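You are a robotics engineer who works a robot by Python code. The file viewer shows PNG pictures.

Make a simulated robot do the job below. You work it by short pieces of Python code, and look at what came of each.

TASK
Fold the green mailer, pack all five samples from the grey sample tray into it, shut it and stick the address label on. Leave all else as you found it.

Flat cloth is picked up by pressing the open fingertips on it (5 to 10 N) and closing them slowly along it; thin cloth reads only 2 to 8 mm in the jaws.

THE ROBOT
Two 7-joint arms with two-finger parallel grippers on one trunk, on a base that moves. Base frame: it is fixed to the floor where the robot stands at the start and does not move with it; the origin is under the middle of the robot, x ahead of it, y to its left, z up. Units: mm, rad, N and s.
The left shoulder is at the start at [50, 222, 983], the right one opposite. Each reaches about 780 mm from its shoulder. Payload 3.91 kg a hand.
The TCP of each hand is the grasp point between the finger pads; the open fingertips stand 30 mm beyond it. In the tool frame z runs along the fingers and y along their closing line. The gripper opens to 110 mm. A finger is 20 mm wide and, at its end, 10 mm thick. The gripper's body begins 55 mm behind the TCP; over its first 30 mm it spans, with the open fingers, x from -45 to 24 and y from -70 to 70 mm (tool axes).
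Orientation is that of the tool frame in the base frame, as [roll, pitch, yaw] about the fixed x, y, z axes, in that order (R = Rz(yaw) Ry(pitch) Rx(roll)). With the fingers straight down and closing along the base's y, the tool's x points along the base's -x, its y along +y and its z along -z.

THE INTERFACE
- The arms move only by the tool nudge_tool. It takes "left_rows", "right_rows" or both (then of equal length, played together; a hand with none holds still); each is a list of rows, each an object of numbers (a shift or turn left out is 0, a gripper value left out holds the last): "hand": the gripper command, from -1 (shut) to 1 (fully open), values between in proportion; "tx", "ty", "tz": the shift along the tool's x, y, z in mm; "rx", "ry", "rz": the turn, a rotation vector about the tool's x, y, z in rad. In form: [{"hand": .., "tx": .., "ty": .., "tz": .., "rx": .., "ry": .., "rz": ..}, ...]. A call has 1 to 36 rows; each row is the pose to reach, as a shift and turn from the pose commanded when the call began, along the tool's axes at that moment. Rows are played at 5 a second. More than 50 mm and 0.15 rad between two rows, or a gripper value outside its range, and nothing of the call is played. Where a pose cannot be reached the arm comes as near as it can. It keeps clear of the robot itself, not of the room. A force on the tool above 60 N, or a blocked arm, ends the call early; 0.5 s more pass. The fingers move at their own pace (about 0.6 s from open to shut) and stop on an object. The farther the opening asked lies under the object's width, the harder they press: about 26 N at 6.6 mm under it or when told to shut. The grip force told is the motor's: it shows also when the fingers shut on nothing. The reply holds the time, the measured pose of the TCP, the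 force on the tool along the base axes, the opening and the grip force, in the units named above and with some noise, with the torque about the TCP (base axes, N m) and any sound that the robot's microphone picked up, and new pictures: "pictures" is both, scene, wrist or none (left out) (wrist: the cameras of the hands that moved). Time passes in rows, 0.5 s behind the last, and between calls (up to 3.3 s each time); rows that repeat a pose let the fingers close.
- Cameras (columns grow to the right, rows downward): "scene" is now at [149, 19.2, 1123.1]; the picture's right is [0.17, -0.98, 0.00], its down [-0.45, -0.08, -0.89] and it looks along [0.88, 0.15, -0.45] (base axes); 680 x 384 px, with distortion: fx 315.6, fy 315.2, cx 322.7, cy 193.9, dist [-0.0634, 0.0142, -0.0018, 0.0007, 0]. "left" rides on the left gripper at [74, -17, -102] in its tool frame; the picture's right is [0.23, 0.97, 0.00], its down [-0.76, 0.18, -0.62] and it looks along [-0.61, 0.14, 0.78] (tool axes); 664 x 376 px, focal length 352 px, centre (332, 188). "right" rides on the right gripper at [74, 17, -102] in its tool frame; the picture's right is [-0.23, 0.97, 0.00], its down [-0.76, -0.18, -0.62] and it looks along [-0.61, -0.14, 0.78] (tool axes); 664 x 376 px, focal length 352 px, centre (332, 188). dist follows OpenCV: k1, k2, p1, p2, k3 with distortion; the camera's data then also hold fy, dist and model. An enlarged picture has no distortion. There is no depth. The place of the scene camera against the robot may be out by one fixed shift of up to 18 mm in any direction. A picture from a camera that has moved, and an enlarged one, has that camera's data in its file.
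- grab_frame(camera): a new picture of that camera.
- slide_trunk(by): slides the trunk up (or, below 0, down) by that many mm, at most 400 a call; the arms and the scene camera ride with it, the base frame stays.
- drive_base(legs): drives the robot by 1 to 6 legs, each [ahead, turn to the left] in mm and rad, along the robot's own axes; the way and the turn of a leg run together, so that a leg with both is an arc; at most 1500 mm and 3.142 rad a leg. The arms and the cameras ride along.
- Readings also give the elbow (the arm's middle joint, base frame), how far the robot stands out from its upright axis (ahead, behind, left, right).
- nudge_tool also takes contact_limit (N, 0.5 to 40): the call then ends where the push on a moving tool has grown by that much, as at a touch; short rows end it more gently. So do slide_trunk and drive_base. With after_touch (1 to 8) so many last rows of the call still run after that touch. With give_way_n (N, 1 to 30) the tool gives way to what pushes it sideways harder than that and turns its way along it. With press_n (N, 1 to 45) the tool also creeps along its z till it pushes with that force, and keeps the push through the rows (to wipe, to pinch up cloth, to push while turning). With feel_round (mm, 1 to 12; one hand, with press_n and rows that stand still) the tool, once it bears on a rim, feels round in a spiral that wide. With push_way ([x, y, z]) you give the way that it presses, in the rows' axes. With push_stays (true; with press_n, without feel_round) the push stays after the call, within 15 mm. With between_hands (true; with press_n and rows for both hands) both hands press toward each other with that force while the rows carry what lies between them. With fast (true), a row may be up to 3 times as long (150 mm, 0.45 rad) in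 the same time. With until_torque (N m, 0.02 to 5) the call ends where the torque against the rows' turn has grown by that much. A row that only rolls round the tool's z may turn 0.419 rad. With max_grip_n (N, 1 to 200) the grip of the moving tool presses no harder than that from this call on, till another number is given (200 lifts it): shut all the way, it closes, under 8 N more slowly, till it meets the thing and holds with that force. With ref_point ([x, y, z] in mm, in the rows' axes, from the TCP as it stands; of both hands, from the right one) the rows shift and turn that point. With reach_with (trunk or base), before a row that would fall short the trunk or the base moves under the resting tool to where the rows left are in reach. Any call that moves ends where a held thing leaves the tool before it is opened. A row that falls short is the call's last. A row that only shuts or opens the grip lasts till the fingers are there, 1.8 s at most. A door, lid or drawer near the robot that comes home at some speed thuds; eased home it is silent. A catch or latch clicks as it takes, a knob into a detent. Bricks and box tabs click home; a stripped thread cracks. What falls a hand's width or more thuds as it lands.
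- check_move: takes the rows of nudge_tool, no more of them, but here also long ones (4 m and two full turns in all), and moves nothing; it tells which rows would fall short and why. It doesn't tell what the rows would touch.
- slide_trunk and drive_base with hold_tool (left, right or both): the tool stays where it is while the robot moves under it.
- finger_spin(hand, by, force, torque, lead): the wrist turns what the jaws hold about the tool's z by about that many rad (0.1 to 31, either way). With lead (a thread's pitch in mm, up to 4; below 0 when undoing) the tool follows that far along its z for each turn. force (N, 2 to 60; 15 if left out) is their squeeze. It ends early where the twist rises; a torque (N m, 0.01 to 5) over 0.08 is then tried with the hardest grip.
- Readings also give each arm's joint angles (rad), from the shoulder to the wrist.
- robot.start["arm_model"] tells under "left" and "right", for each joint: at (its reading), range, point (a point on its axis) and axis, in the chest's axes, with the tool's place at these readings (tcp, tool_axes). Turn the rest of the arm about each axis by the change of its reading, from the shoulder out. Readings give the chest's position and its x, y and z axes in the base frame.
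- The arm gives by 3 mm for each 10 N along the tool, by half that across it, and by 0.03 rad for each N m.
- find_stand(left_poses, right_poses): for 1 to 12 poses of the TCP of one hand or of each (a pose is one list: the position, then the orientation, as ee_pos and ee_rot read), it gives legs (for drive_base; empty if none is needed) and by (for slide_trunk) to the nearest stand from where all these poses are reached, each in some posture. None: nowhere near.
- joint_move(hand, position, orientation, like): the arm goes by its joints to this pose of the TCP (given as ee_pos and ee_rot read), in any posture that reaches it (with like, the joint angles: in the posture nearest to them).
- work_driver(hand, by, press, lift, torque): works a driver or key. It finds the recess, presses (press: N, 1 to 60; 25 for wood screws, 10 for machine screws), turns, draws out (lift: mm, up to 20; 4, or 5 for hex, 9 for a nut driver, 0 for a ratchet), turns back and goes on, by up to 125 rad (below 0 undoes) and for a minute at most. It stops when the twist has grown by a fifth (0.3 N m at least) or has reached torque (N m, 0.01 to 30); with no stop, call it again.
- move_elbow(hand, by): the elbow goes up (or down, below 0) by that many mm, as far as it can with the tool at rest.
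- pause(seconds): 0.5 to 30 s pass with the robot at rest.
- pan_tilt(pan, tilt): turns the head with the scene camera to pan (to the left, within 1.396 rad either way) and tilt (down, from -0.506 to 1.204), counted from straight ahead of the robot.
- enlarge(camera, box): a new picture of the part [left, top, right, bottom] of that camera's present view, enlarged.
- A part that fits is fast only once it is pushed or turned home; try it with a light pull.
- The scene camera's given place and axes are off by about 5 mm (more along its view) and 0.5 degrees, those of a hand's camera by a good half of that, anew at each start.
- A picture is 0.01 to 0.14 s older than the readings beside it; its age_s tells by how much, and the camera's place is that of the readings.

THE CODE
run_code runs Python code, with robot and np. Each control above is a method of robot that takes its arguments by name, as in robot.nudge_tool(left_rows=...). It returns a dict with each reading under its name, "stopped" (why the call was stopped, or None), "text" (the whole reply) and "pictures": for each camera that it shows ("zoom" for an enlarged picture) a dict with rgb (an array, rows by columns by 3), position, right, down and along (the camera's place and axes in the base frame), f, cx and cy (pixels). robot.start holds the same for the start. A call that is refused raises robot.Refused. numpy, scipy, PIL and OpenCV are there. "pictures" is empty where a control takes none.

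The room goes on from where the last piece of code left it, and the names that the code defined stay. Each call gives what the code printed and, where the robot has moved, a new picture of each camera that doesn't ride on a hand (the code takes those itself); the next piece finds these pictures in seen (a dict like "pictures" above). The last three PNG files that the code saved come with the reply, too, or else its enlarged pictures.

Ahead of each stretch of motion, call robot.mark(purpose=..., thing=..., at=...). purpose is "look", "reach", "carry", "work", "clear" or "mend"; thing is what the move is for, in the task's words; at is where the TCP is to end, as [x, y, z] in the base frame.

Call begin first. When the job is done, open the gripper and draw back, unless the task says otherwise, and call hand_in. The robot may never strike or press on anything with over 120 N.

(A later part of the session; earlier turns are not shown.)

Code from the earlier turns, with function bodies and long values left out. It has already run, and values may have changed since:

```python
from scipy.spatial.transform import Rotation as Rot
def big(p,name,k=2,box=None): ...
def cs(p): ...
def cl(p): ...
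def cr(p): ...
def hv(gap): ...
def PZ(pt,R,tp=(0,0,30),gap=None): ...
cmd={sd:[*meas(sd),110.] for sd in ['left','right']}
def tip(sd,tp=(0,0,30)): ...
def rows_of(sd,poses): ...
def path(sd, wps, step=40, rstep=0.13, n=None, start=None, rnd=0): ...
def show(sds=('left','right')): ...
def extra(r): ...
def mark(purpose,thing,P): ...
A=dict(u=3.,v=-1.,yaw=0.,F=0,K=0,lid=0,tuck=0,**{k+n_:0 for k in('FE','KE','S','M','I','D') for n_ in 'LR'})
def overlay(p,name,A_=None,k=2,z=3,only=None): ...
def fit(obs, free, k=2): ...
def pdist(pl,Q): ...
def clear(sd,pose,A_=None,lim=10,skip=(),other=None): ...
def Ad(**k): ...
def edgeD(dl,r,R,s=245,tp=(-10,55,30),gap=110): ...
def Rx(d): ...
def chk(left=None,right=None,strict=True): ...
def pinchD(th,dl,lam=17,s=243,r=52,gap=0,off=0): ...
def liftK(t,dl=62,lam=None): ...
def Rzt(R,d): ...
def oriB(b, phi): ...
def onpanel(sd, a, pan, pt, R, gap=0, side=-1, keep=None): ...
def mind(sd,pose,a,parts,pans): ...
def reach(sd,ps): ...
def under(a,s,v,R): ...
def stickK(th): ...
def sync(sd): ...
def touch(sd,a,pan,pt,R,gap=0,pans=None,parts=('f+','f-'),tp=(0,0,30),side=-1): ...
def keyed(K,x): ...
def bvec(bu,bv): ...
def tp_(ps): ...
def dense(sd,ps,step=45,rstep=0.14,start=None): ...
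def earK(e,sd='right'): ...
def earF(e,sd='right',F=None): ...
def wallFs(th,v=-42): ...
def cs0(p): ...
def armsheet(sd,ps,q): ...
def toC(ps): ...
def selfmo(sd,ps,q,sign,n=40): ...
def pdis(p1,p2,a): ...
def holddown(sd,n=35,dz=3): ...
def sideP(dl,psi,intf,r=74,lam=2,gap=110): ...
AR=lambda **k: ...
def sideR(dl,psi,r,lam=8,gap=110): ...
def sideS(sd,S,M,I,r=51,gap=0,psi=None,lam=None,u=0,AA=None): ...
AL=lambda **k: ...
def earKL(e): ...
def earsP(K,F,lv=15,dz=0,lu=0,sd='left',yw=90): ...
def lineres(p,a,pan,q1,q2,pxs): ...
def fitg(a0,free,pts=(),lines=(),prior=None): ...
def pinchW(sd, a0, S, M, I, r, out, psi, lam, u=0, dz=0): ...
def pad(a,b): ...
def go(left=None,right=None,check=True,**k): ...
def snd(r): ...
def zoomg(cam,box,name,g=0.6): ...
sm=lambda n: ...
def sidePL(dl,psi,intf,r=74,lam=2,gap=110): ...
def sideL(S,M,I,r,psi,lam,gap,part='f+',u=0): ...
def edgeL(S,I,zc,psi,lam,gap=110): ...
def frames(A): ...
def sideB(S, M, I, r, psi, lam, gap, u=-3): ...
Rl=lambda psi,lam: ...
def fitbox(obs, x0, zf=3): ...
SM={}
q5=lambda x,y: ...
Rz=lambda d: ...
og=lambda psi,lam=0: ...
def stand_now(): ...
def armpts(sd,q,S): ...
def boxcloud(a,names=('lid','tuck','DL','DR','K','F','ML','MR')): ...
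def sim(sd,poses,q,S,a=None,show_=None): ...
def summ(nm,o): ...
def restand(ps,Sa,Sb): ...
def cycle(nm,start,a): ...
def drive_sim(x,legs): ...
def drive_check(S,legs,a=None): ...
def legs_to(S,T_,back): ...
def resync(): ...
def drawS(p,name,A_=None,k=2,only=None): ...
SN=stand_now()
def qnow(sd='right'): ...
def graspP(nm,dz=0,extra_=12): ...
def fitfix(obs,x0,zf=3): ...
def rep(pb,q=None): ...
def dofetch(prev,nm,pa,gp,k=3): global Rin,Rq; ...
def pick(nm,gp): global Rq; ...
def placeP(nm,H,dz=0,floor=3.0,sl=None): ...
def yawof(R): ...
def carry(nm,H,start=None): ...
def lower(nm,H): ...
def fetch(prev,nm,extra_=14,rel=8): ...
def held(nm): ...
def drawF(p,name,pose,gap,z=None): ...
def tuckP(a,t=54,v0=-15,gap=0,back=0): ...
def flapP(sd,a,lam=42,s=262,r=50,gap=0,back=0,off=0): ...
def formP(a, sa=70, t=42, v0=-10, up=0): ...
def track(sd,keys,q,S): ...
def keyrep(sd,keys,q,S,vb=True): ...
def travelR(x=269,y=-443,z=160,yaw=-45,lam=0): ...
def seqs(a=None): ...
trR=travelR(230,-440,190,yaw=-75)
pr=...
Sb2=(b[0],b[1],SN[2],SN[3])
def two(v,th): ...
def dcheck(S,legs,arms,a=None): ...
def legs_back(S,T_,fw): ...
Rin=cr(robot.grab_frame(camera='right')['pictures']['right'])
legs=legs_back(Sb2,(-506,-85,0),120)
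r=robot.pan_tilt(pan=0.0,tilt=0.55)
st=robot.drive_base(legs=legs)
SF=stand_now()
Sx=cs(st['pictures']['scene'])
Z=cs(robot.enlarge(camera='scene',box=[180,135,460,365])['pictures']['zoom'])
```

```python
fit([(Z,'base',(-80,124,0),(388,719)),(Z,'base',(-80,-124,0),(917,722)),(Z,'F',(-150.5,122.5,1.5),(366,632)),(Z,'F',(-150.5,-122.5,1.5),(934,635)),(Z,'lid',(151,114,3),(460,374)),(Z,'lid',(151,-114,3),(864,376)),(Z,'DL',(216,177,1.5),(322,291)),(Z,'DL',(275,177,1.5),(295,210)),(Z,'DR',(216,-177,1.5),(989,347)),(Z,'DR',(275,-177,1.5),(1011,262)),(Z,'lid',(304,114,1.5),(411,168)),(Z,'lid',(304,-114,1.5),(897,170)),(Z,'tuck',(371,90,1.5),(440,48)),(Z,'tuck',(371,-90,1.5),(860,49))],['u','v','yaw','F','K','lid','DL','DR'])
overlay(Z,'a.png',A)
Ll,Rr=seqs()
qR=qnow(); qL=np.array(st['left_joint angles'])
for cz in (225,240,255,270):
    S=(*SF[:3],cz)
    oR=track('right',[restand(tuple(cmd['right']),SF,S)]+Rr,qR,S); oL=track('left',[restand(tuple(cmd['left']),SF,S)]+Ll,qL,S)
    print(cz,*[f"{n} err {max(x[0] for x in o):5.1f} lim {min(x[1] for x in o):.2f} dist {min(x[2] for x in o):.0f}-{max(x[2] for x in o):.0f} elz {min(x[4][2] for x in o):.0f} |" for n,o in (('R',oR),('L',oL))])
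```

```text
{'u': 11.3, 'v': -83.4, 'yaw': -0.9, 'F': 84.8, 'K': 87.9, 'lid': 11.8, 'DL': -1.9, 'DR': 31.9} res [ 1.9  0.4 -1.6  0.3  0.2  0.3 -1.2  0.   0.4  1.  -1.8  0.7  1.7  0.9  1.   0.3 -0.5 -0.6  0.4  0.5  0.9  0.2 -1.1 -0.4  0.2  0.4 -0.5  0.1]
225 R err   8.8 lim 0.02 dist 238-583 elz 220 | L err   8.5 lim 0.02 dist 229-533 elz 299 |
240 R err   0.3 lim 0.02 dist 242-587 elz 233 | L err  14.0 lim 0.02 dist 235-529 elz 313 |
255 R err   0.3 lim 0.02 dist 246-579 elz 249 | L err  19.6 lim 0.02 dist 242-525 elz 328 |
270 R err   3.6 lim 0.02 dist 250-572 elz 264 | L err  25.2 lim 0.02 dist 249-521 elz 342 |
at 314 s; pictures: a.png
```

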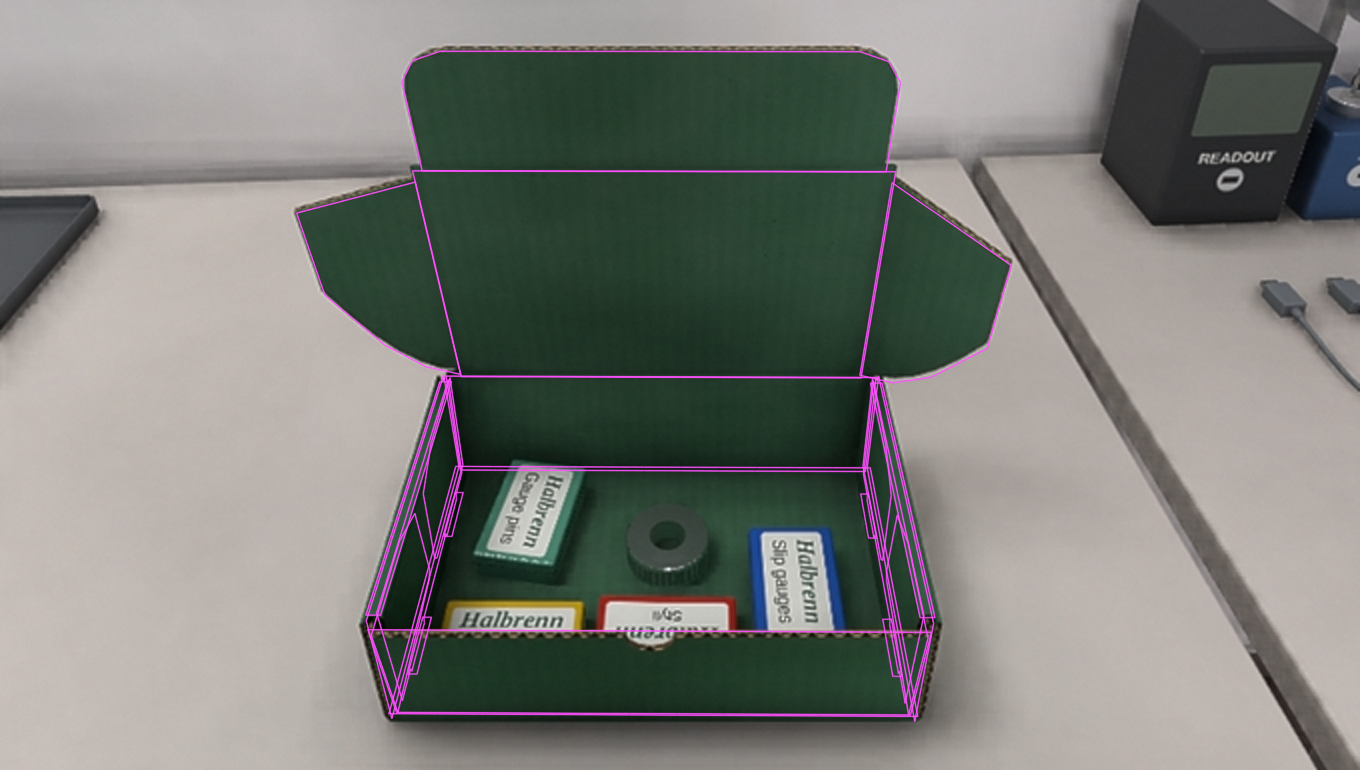

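```python
def ck(left=None,right=None):
    a={}
    if left is not None: a['left_rows']=rows_of('left',left)
    if right is not None: a['right_rows']=rows_of('right',right)
    print(robot.check_move(**a)['text'])
ck(left=Ll); ck(right=Rr[:8])
S=(*SF[:3],240); keyrep('left',[restand(tuple(cmd['left']),SF,S)]+Ll,qL,S)
# the same poses raised by 90 mm stand for a trunk lowered by 90
up=lambda L,d:[(P+[0,0,d],R,g) for P,R,g in L]
for d in (70,90,110):
    print(d); ck(left=up(Ll,d)); ck(right=up(Rr[:8],d)); ck(right=up(Rr[8:17],d))
```

```text
left hand would fall short: row 5, 6, 7, 8, 9 (row 5: joint 7 at its end (1 is at the shoulder); short by 13.0 mm and 2.147 rad; another posture of the arm reaches the last pose; with reach_with the robot looks for a place from which the rows are in reach)
right hand would fall short: row 6 (row 6: joint 3, 5 at its end (1 is at the shoulder); short by 9.0 mm and 0.105 rad; another posture of the arm reaches the last pose; with reach_with the robot looks for a place from which the rows are in reach)
0 [ 71. 100. 210.] ax [ 0.1 -0.6 -0.8] err 0 d 530 [ 2.   0.7 -1.9  1.  -0.7  1.4 -1.3] el [-233.  300.  337.] wr [ 43. 229. 386.]
1 [ 77.  73. 175.] ax [ 0.1 -0.6 -0.8] err 0 d 522 [ 1.9  0.7 -1.9  1.1 -0.7  1.3 -1.3] el [-224.  294.  325.] wr [ 49. 203. 350.]
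2 [ 54.  67. 171.] ax [ 0.4 -0.5 -0.7] err 0 d 428 [ 2.2  0.9 -2.1  1.6 -1.   0.8 -0.5] el [-280.  340.  352.] wr [-42. 178. 334.]
3 [ 38.  49. 168.] ax [ 0.7 -0.3 -0.7] err 0 d 361 [ 2.5  0.6 -2.5  2.  -1.6  0.5  0.8] el [-301.  288.  437.] wr [-106.  108.  323.]
4 [ 34.  26. 167.] ax [ 0.7  0.1 -0.7] err 0 d 360 [ 2.5  0.3 -2.5  2.  -1.8  0.8  1.7] el [-280.  207.  468.] wr [-124.   15.  320.]
5 [ 14.  28. 151.] ax [ 0.9  0.  -0.5] err 0 d 301 [ 2.5  0.3 -2.5  2.2 -2.3  0.9  2.2] el [-276.  207.  464.] wr [-174.   24.  265.]
6 [  0.  28. 133.] ax [ 0.9  0.  -0.3] err 0 d 271 [ 2.4  0.3 -2.5  2.3 -2.7  1.3  2.5] el [-241.  195.  435.] wr [-208.   25.  205.]
7 [ -9.  29. 114.] ax [ 1.   0.  -0.1] err 12 d 270 [ 2.2  0.2 -2.5  2.3 -2.8  1.6  2.6] el [-202.  175.  390.] wr [-228.   15.  150.]
8 [-44.  31. 119.] ax [ 1.  -0.  -0.1] err 14 d 235 [ 2.2  0.2 -2.5  2.5 -2.8  1.7  2.6] el [-206.  172.  396.] wr [-264.   23.  156.]
70
left hand would fall short: row 5, 6, 7, 8, 9 (row 5: joint 7 at its end (1 is at the shoulder); short by 15.0 mm and 2.234 rad; another posture of the arm reaches the last pose; with reach_with the robot looks for a place from which the rows are in reach)
every row is in reach
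every row is in reach
90
left hand would fall short: row 5, 6, 7, 8, 9 (row 5: joint 7 at its end (1 is at the shoulder); short by 15.0 mm and 2.251 rad; another posture of the arm reaches the last pose; with reach_with the robot looks for a place from which the rows are in reach)
right hand would fall short: row 1 (row 1: the arm is stretched; short by 8.0 mm and 0.0 rad; another posture of the arm reaches the last pose; with reach_with the robot looks for a place from which the rows are in reach)
every row is in reach
110
left hand would fall short: row 5, 6, 7, 8, 9 (row 5: joint 6, 7 at its end (1 is at the shoulder); short by 13.0 mm and 2.286 rad; another posture of the arm reaches the last pose; with reach_with the robot looks for a place from which the rows are in reach)
right hand would fall short: row 1, 2 (row 1: the arm is stretched; short by 19.0 mm and 0.017 rad; another posture of the arm reaches the last pose; with reach_with the robot looks for a place from which the rows are in reach)
every row is in reach
at 314 s; pictures: scene
```

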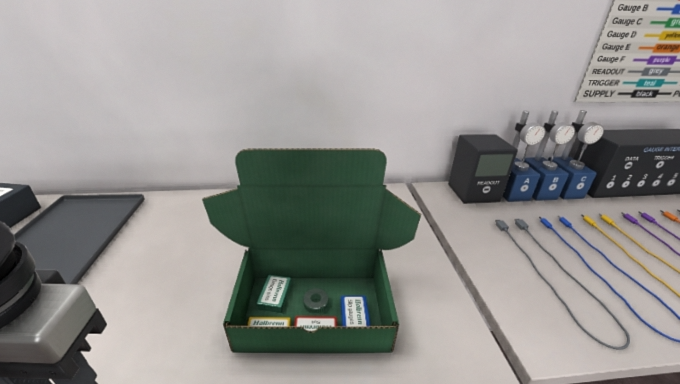

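```python
def rows_of(sd,poses):
    P0,Ra,_=cmd[sd]; out=[]; prev=np.zeros(3)
    for P,R,g in poses:
        t=Ra.T@(P-P0); rv=Rot.from_matrix(Ra.T@R).as_rotvec(); n=np.linalg.norm(rv)
        if n>1:
            alt=rv*(1-2*np.pi/n)
            if np.linalg.norm(alt-prev)<np.linalg.norm(rv-prev): rv=alt
        prev=rv
        d=dict(tx=t[0],ty=t[1],tz=t[2],rx=rv[0],ry=rv[1],rz=rv[2]); d={k:float(v) for k,v in d.items()}
        if g is not None: d['hand']=hv(g)
        out.append(d)
    return out
for d in (0,40,70,90):
    print(d); ck(left=up(Ll,d)); ck(right=up(Rr[:17],d))
```

```text
0
left hand would fall short: row 7, 8, 9 (row 7: joint 3, 5 at its end (1 is at the shoulder); short by 3.0 mm and 0.017 rad; another posture of the arm reaches the last pose; with reach_with the robot looks for a place from which the rows are in reach)
right hand would fall short: row 6, 16, 17 (row 6: joint 3, 5 at its end (1 is at the shoulder); short by 9.0 mm and 0.105 rad; another posture of the arm reaches the last pose; with reach_with the robot looks for a place from which the rows are in reach)
40
left hand would fall short: row 8, 9 (row 8: joint 3, 5 at its end (1 is at the shoulder); short by 19.0 mm and 0.175 rad; another posture of the arm reaches the last pose; with reach_with the robot looks for a place from which the rows are in reach)
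every row is in reach
70
left hand would fall short: row 8, 9 (row 8: joint 3, 5 at its end (1 is at the shoulder); short by 11.0 mm and 0.07 rad; another posture of the arm reaches the last pose; with reach_with the robot looks for a place from which the rows are in reach)
every row is in reach
90
left hand would fall short: row 8, 9 (row 8: joint 3, 5 at its end (1 is at the shoulder); short by 6.0 mm and 0.035 rad; another posture of the arm reaches the last pose; with reach_with the robot looks for a place from which the rows are in reach)
right hand would fall short: row 1 (row 1: the arm is stretched; short by 8.0 mm and 0.0 rad; another posture of the arm reaches the last pose; with reach_with the robot looks for a place from which the rows are in reach)
at 314 s; pictures: scene
```

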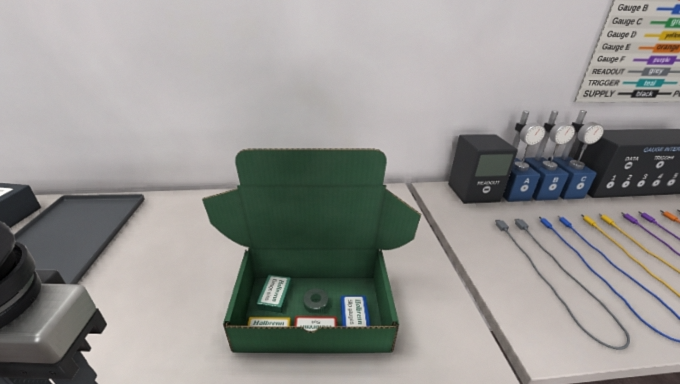

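```python
tuckP.__defaults__=(42,-15,0,0); flapP.__defaults__=(36,258,48,0,0,0)
mark('reach','green mailer lid',tuckP(A)[0])
st=robot.slide_trunk(by=-72); resync(); SF=stand_now(); print(SF); show()
hvR=tuckP(A,gap=40,back=48); hvL=flapP('left',A,gap=34,back=48)
pr=path('right',[PZ([-150,-300,270],og(-85,0)@np.eye(3),gap=36),PZ([-20,-125,312],hvR[1],gap=40),hvR],rnd=0.8)
pl=path('left',[PZ([-60,170,190],og(55,0),gap=34),hvL],rnd=1.0,n=len(pr))
for sd,ps in (('right',pr),('left',pl)):
    print(sd,len(ps),[ (i,clear(sd,p_,A,lim=14)) for i,p_ in enumerate(ps) if clear(sd,p_,A,lim=14)])
    summ(sd,sim(sd,ps,np.array(st[sd+'_joint angles']),SF))
print(yawof(cmd['left'][1]),yawof(hvL[1]),tip('left'))
print(clear('right',pr[-1],A,other=pl[-1]))
ck(left=pl,right=pr)
```

```text
(np.float64(-507.7720156070225), np.float64(-94.42140660845106), np.float64(-0.446674587049138), np.float64(259.5))
 left: tip [-222.3  127.2   94.6] cmd-meas [ 0.3 -0.1  0. ] ang 0.0 F [-0.6  0.3 -0.1] gap 34.3 grip 0.0 elbow [-336.   391.   329.4]
 right: tip [-280.7 -535.1  119.4] cmd-meas [ 0.2 -0.2 -0.2] ang 0.0 F [-0.4  0.4  0.4] gap 31.0 grip 0.0 elbow [-564.7 -585.1  327.2]
right 16 []
right      err   0.3 sheet  424 box  172 hbox   25 lim 0.02 zmin  198 elbow [-209. -232.  397.] q [2.08, -0.23, -1.59, 0.33, -1.37, 1.85, -0.98]
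left 16 []
left       err   0.0 sheet  119 box  176 hbox   23 lim 0.16 zmin  198 elbow [-226.  299.  340.] q [1.93, 0.69, -1.81, 1.01, -0.77, 1.4, -1.37]
-0.41377060090400164 87.24404333090655 [-222.3  127.2   94.6]
[]
every row is in reach
at 315 s; pictures: scene
```

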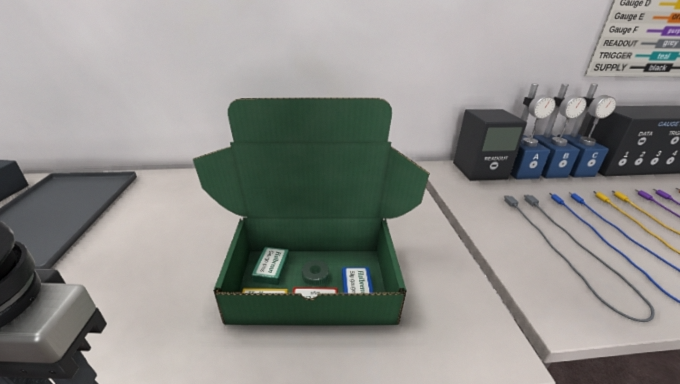

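```python
r=go(left=pl,right=pr)
Rq=cr(robot.grab_frame(camera='right')['pictures']['right']); overlay(Rq,'a.png',A)
Lq=cl(robot.grab_frame(camera='left')['pictures']['left']); overlay(Lq,'b.png',A)
print(qnow())
```

```text
t 321.3 stopped: None []
 left: tip [ 72.9  98.4 209.1] cmd-meas [1.4 0.9 0.2] ang 0.2 F [ 0.7 -0.8  0.1] gap 34.3 grip 0.1 elbow [-227.8  298.5  339.1]
 right: tip [ 53.3 -97.2 301.7] cmd-meas [-0.2 -2.   0.9] ang 0.3 F [-0.2 -0.2  0.5] gap 39.9 grip 0.0 elbow [-213.6 -217.2  391.6]
[ 2.1 -0.3 -1.7  0.2 -1.3  1.9 -1. ]
at 321 s; pictures: scene, a.png, b.png
```

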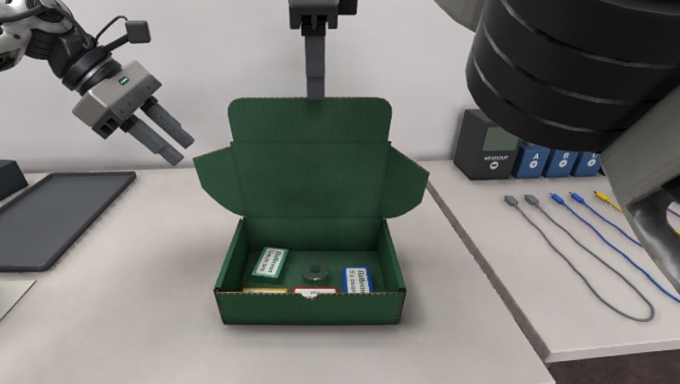

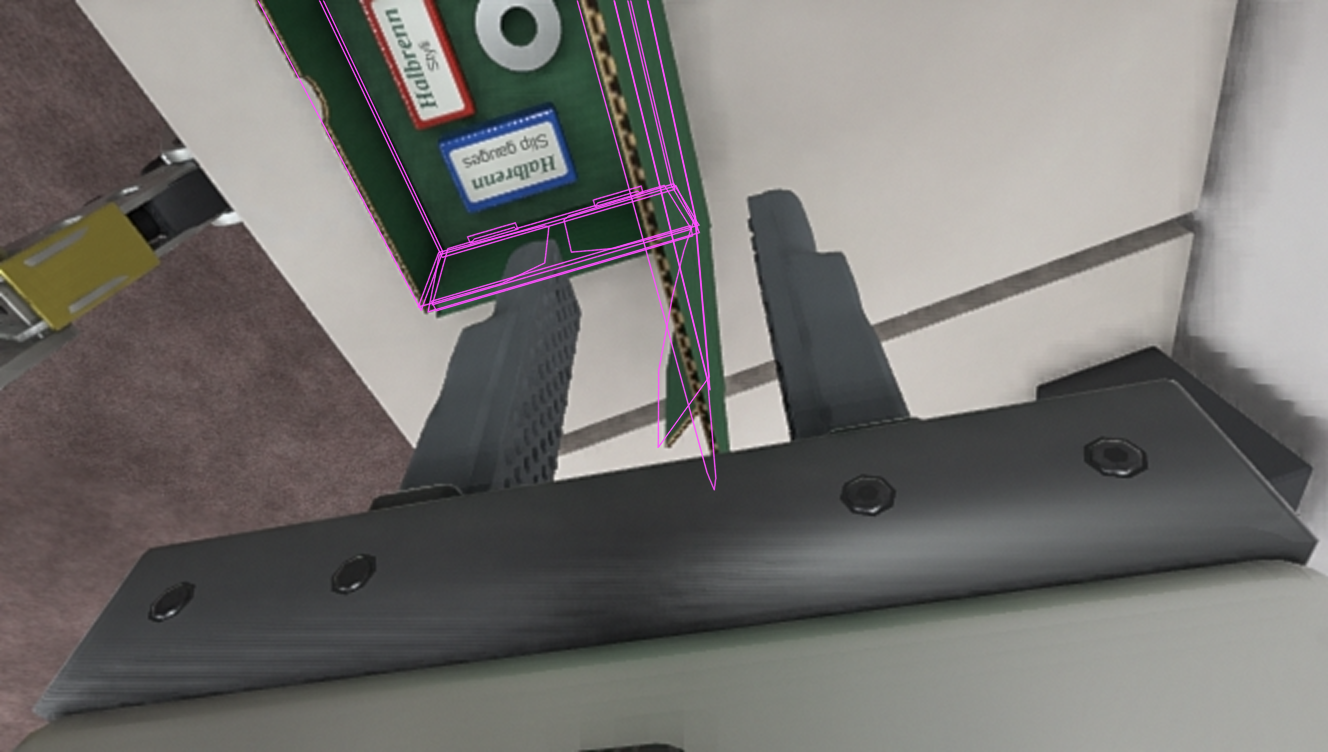

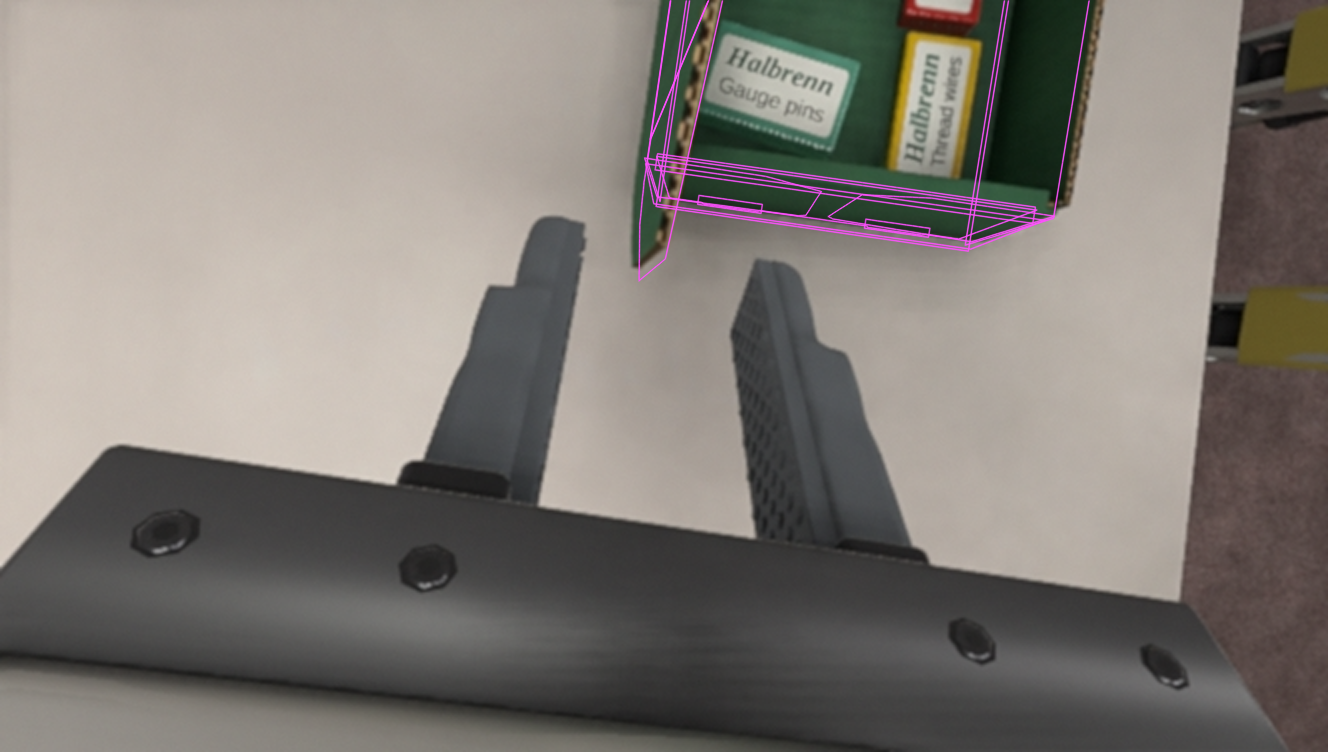

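```python
Zr=zoomg('right',[190,60,410,250],'a.png',0.7); overlay(Zr,'a.png',A)
Zl=zoomg('left',[290,0,570,158],'b.png',0.7); overlay(Zl,'b.png',A)
```

```text
at 321 s; pictures: a.png, b.png
```

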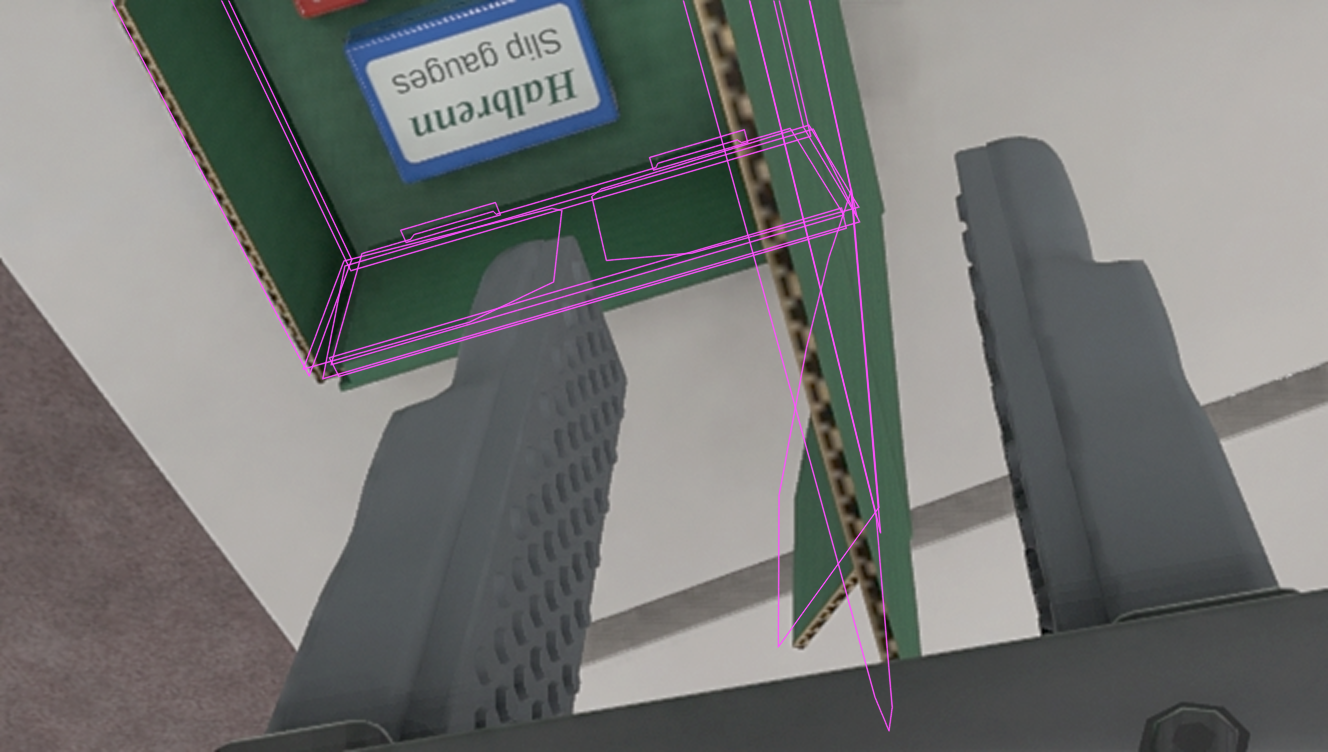

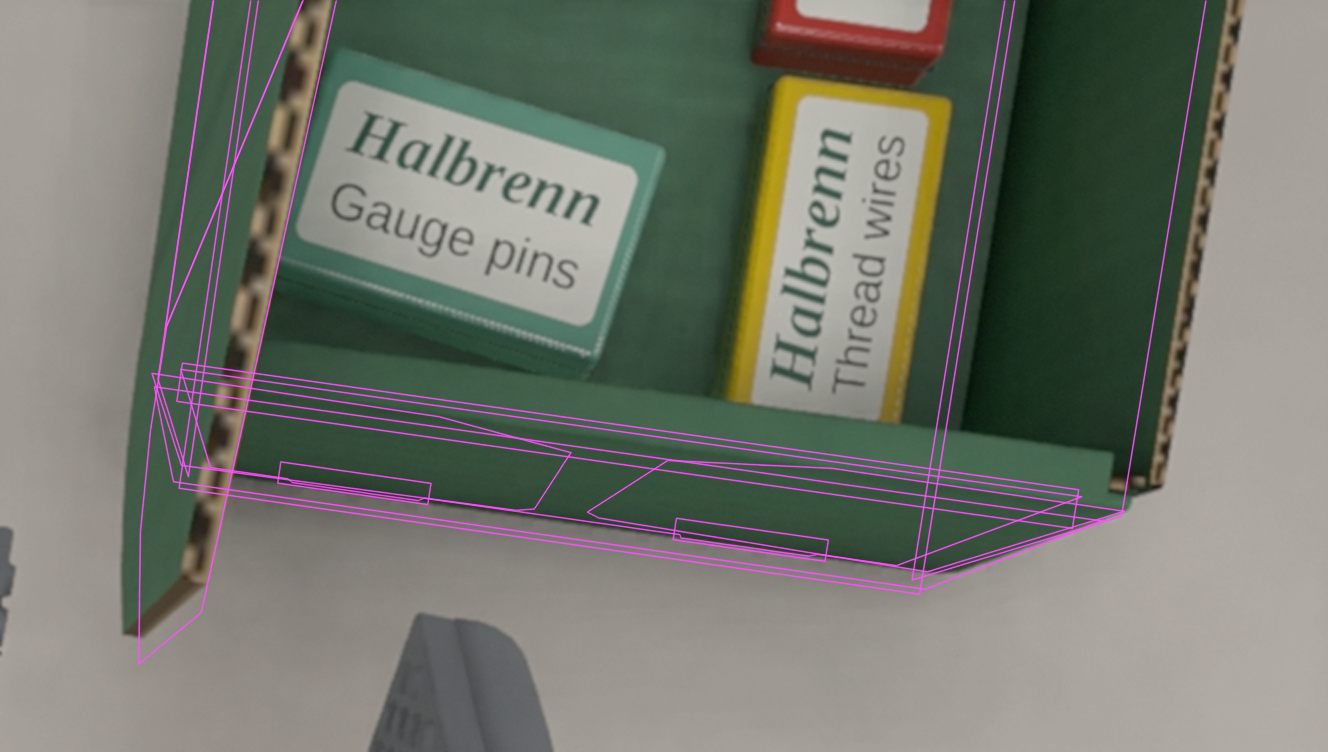

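```python
pts=[(Zr,'F',(-150.5,-122.5,1.5),(321,381)),(Zr,'DR',(275,-177,1.5),(798,647)),(Zr,'DR',(216,-177,3),(794,500)),(Zr,'base',(-77,-116,3),(357,252)),
     (Zl,'F',(-150.5,122.5,1.5),(1158,487)),(Zl,'DL',(275,177,1.5),(194,580)),(Zl,'DL',(216,177,1.5),(131,634))]
lines=[(Zr,'tuck',(371,-90,1.5),(371,30,1.5),[(710,0),(775,240),(890,655)]),(Zr,'F',(-150.5,-122,1.5),(-150.5,0,1.5),[(123,10),(220,195)]),
       (Zl,'F',(-150.5,122,1.5),(-150.5,0,1.5),[(1235,5),(1190,290)]),(Zl,'DL',(275,177,1.5),(297,114,1.5),[(315,3),(250,300)]),
       (Zl,'base',(-77,116,3),(-77,0,3),[(1027,3),(962,425)]),(Zl,'IL',(-60,205,0),(60,205,0),[(270,340),(700,400),(1110,452)])]
A2=fitg(A,['u','v','yaw','F','K','lid','DL','DR'],pts,lines,prior=dict(K=0.6,DL=0.3))
overlay(Zr,'a.png',A2); overlay(Zl,'b.png',A2)
```

```text
{'u': 8.5, 'v': -87.6, 'yaw': 0.2, 'F': 86.2, 'K': 83.6, 'lid': 16.4, 'DL': -3.0, 'DR': 33.8} res [-2.   5.5  0.7  0.7 -0.3 -2.2 -4.3  3.6 -1.5 -0.8 -1.  -0.8 -1.   3.1  0.7 -0.8 -2.1  7.5  5.2  5.2  3.4 -1.7 -1.6  3.3  0.6  2.7 -1.2 -2.3]
at 321 s; pictures: a.png, b.png
```

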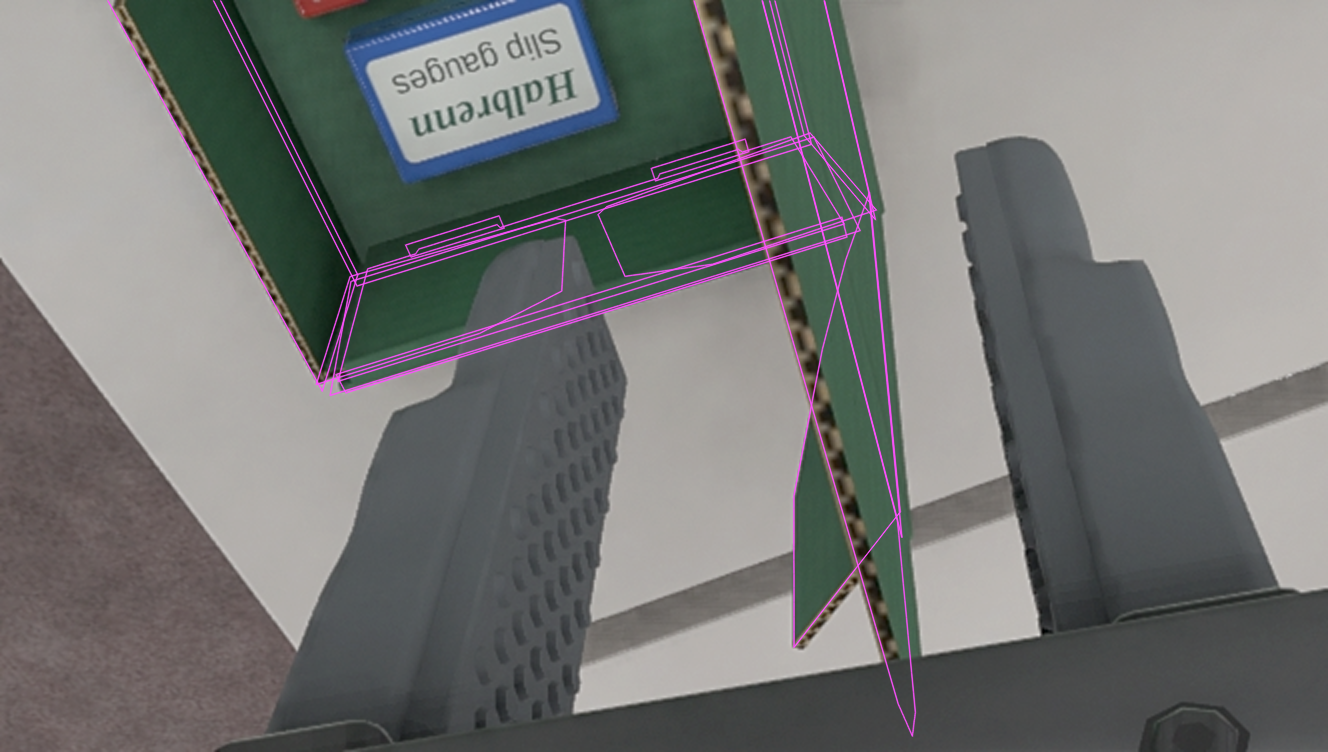

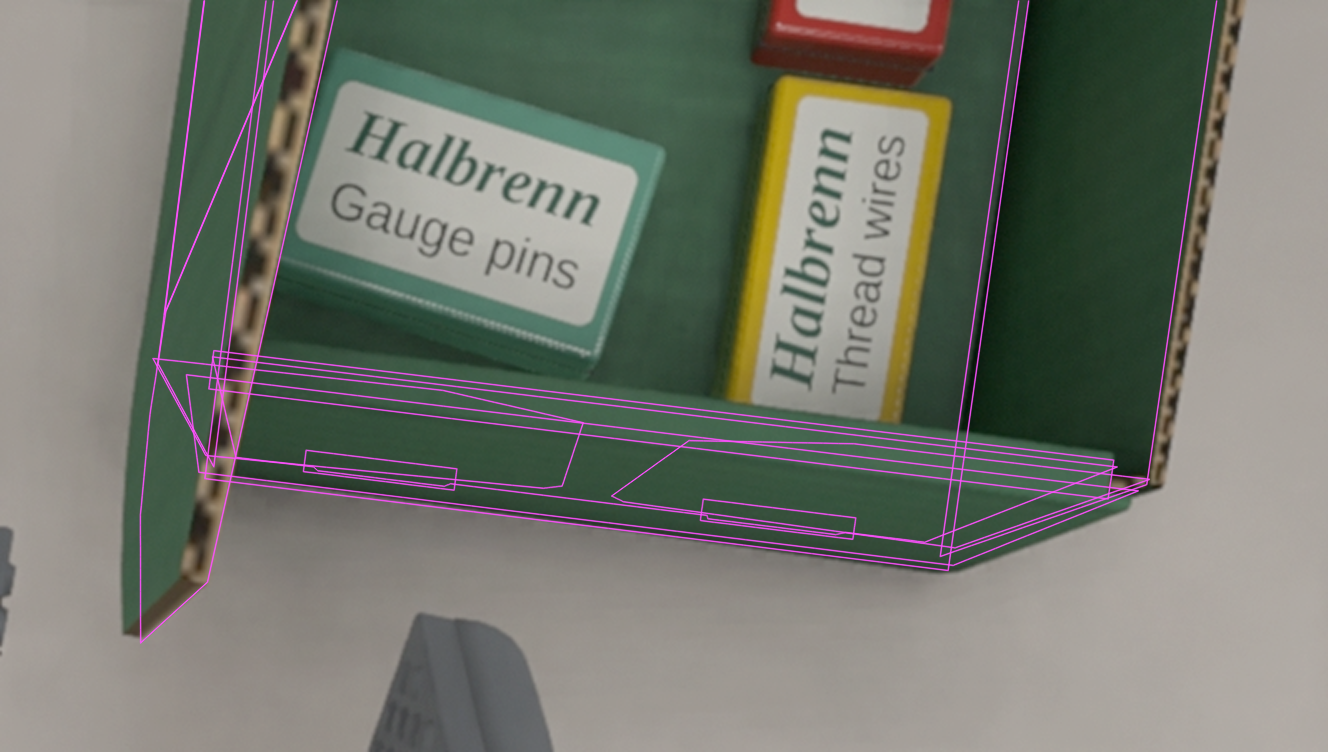

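```python
A.update(A2)
p0=tuckP(A,gap=14)
mark('reach','tuck flap of the mailer',p0[0])
r=go(right=path('right',[tuckP(A,gap=26,back=22),p0],step=16)+[(p0[0],p0[1],0)])
def tuckarc(Ts,l0,l1,bias=2.5):
    out=[]
    for T in Ts:
        f=min(T/50,1); a=Ad(tuck=T,lid=l0+(l1-l0)*f); P,R,g=tuckP(a); out.append((P-frames(a)['lid'][:3,0]*bias*min(T/15,1),R,0))
    return out
Ts=np.r_[3,8,np.linspace(15,99,13),104,106]
pf=tuckarc(Ts,A['lid'],11); print(chk(right=pf,strict=False)); print([(i,clear('right',p_,Ad(tuck=T,lid=12),lim=12,skip=('tuck',),other=tuple(cmd['left']))) for i,(p_,T) in enumerate(zip(pf,Ts))][::4])
Rq=cr(robot.grab_frame(camera='right')['pictures']['right']); overlay(Rq,'a.png',A)
```

```text
t 323.0 stopped: None []
 left: tip [ 72.9  98.2 209.3] cmd-meas [1.4 1.  0. ] ang 0.2 F [0.5 0.  0.6] gap 34.3 grip 0.1 elbow [-227.8  298.5  339.1]
 right: tip [  63.8 -100.3  254.4] cmd-meas [-0.7 -2.2  0.4] ang 0.4 F [-0.1  0.  -0.3] gap 2.4 grip 26.2 elbow [-193.5 -267.   387. ]
True
[(0, []), (4, []), (8, []), (12, []), (16, [])]
at 323 s; pictures: scene, a.png
```

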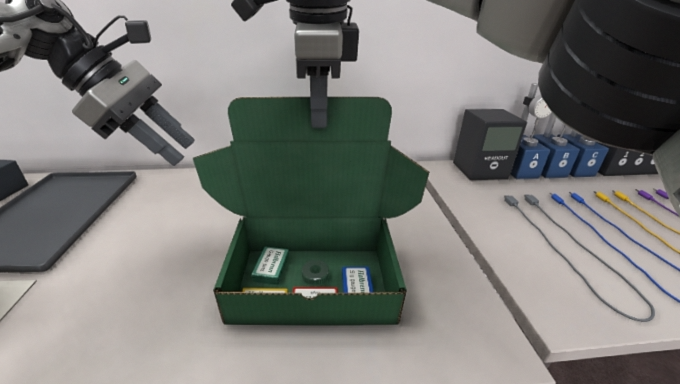

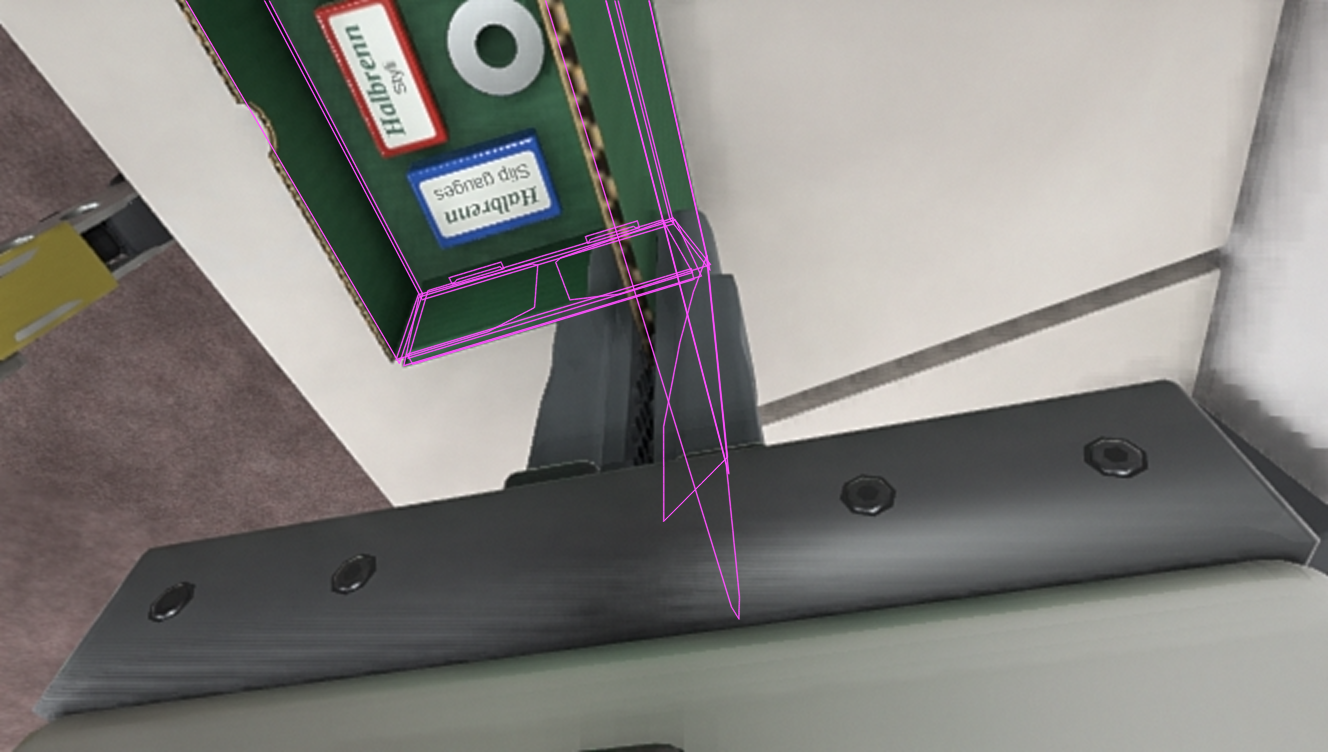

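```python
mark('work','tuck flap of the mailer',pf[-1][0])
r=go(right=pf); print(r['right_wrist_torque'],qnow().round(2))
a_=Ad(tuck=106,lid=11)
Rq=cr(robot.grab_frame(camera='right')['pictures']['right']); overlay(Rq,'a.png',a_)
Lq=cl(robot.grab_frame(camera='left')['pictures']['left']); overlay(Lq,'b.png',a_)
Sq=cs(robot.grab_frame(camera='scene')['pictures']['scene']); overlay(Sq,'c.png',a_)
```

```text
t 326.9 stopped: None []
 left: tip [ 73.1  98.2 209.1] cmd-meas [1.2 1.1 0.2] ang 0.2 F [-0.2  0.2  0.1] gap 34.3 grip 0.0 elbow [-227.8  298.5  339.1]
 right: tip [ 53.8 -99.7 212.9] cmd-meas [ 0.4 -2.8 -0.6] ang 0.8 F [-0.8 -0.3  0. ] gap 2.4 grip 25.5 elbow [-202.6 -240.5  388.2]
[-0.12, 0.3, 0.08] [ 2.1 -0.2 -2.6  1.8 -2.9  1.8  1.1]
at 327 s; pictures: scene, a.png, b.png, c.png
```

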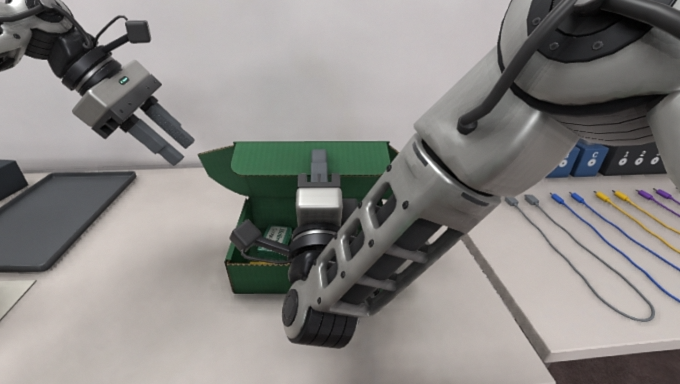

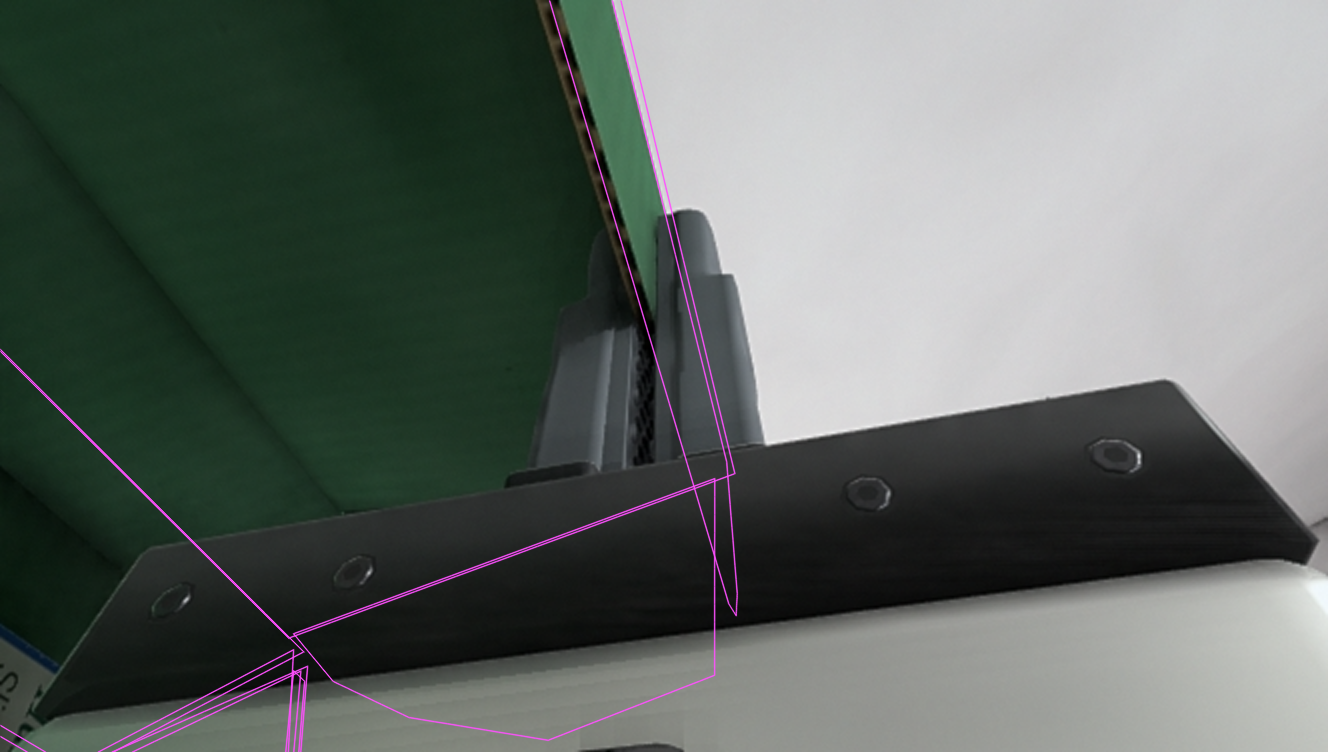

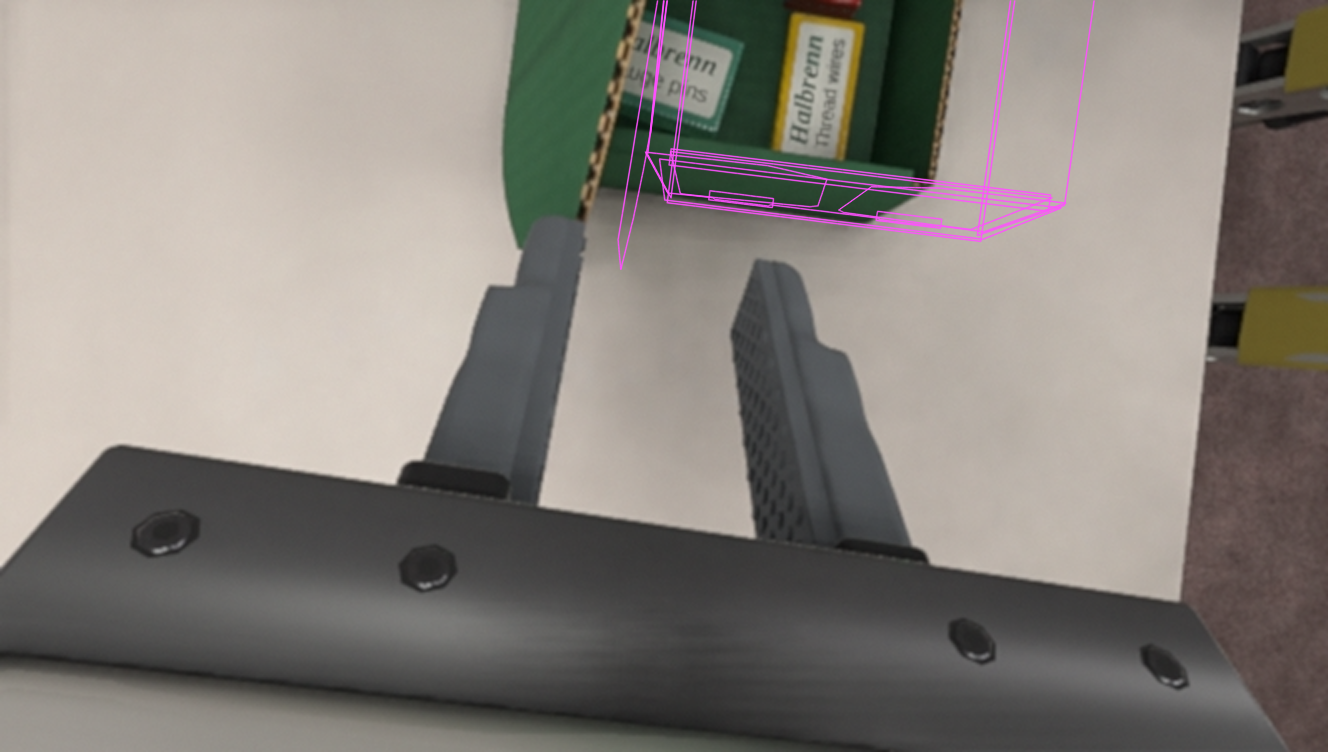

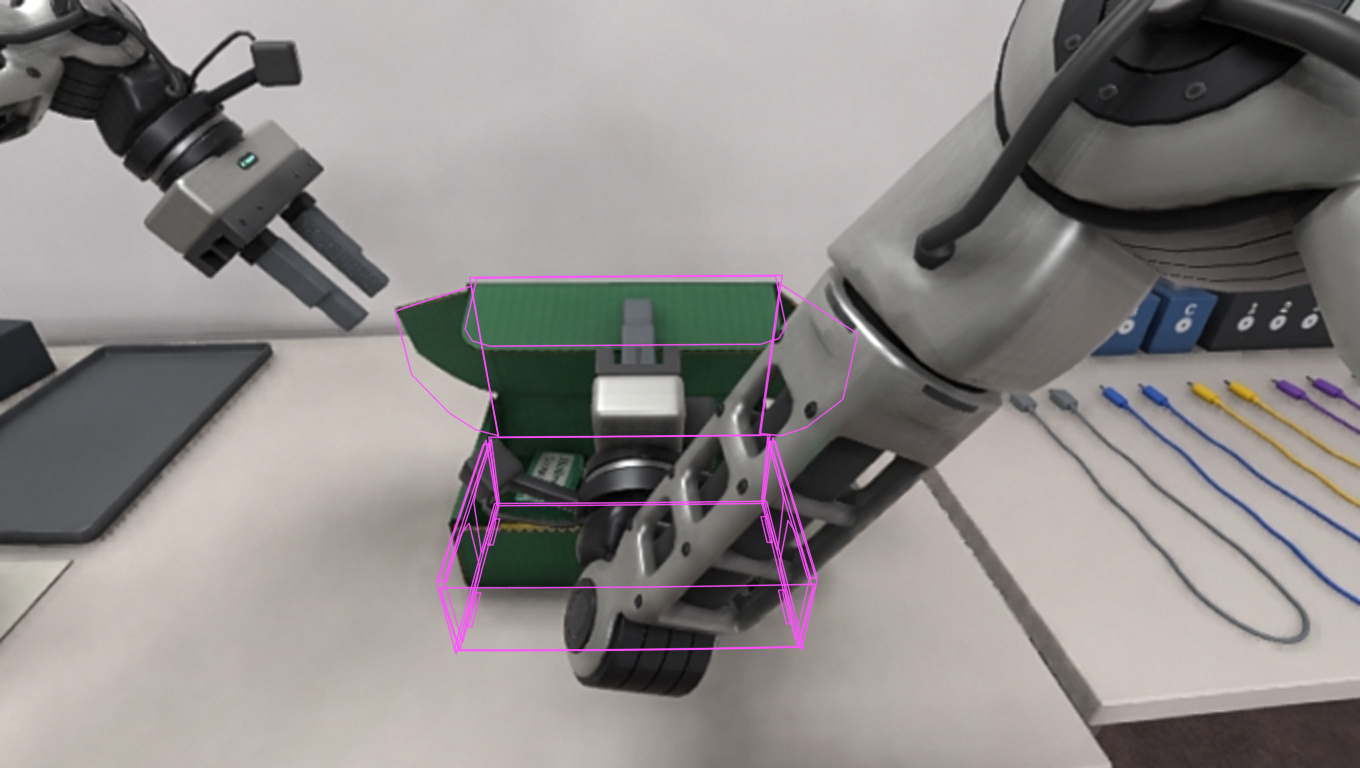

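```python
Zs=zoomg('scene',[180,125,400,315],'a.png',0.7)
Zl=zoomg('left',[230,0,510,158],'b.png',0.7)
print(Zs['rgb'].shape)
```

```text
(385, 680, 3)
at 327 s; pictures: a.png, b.png
```

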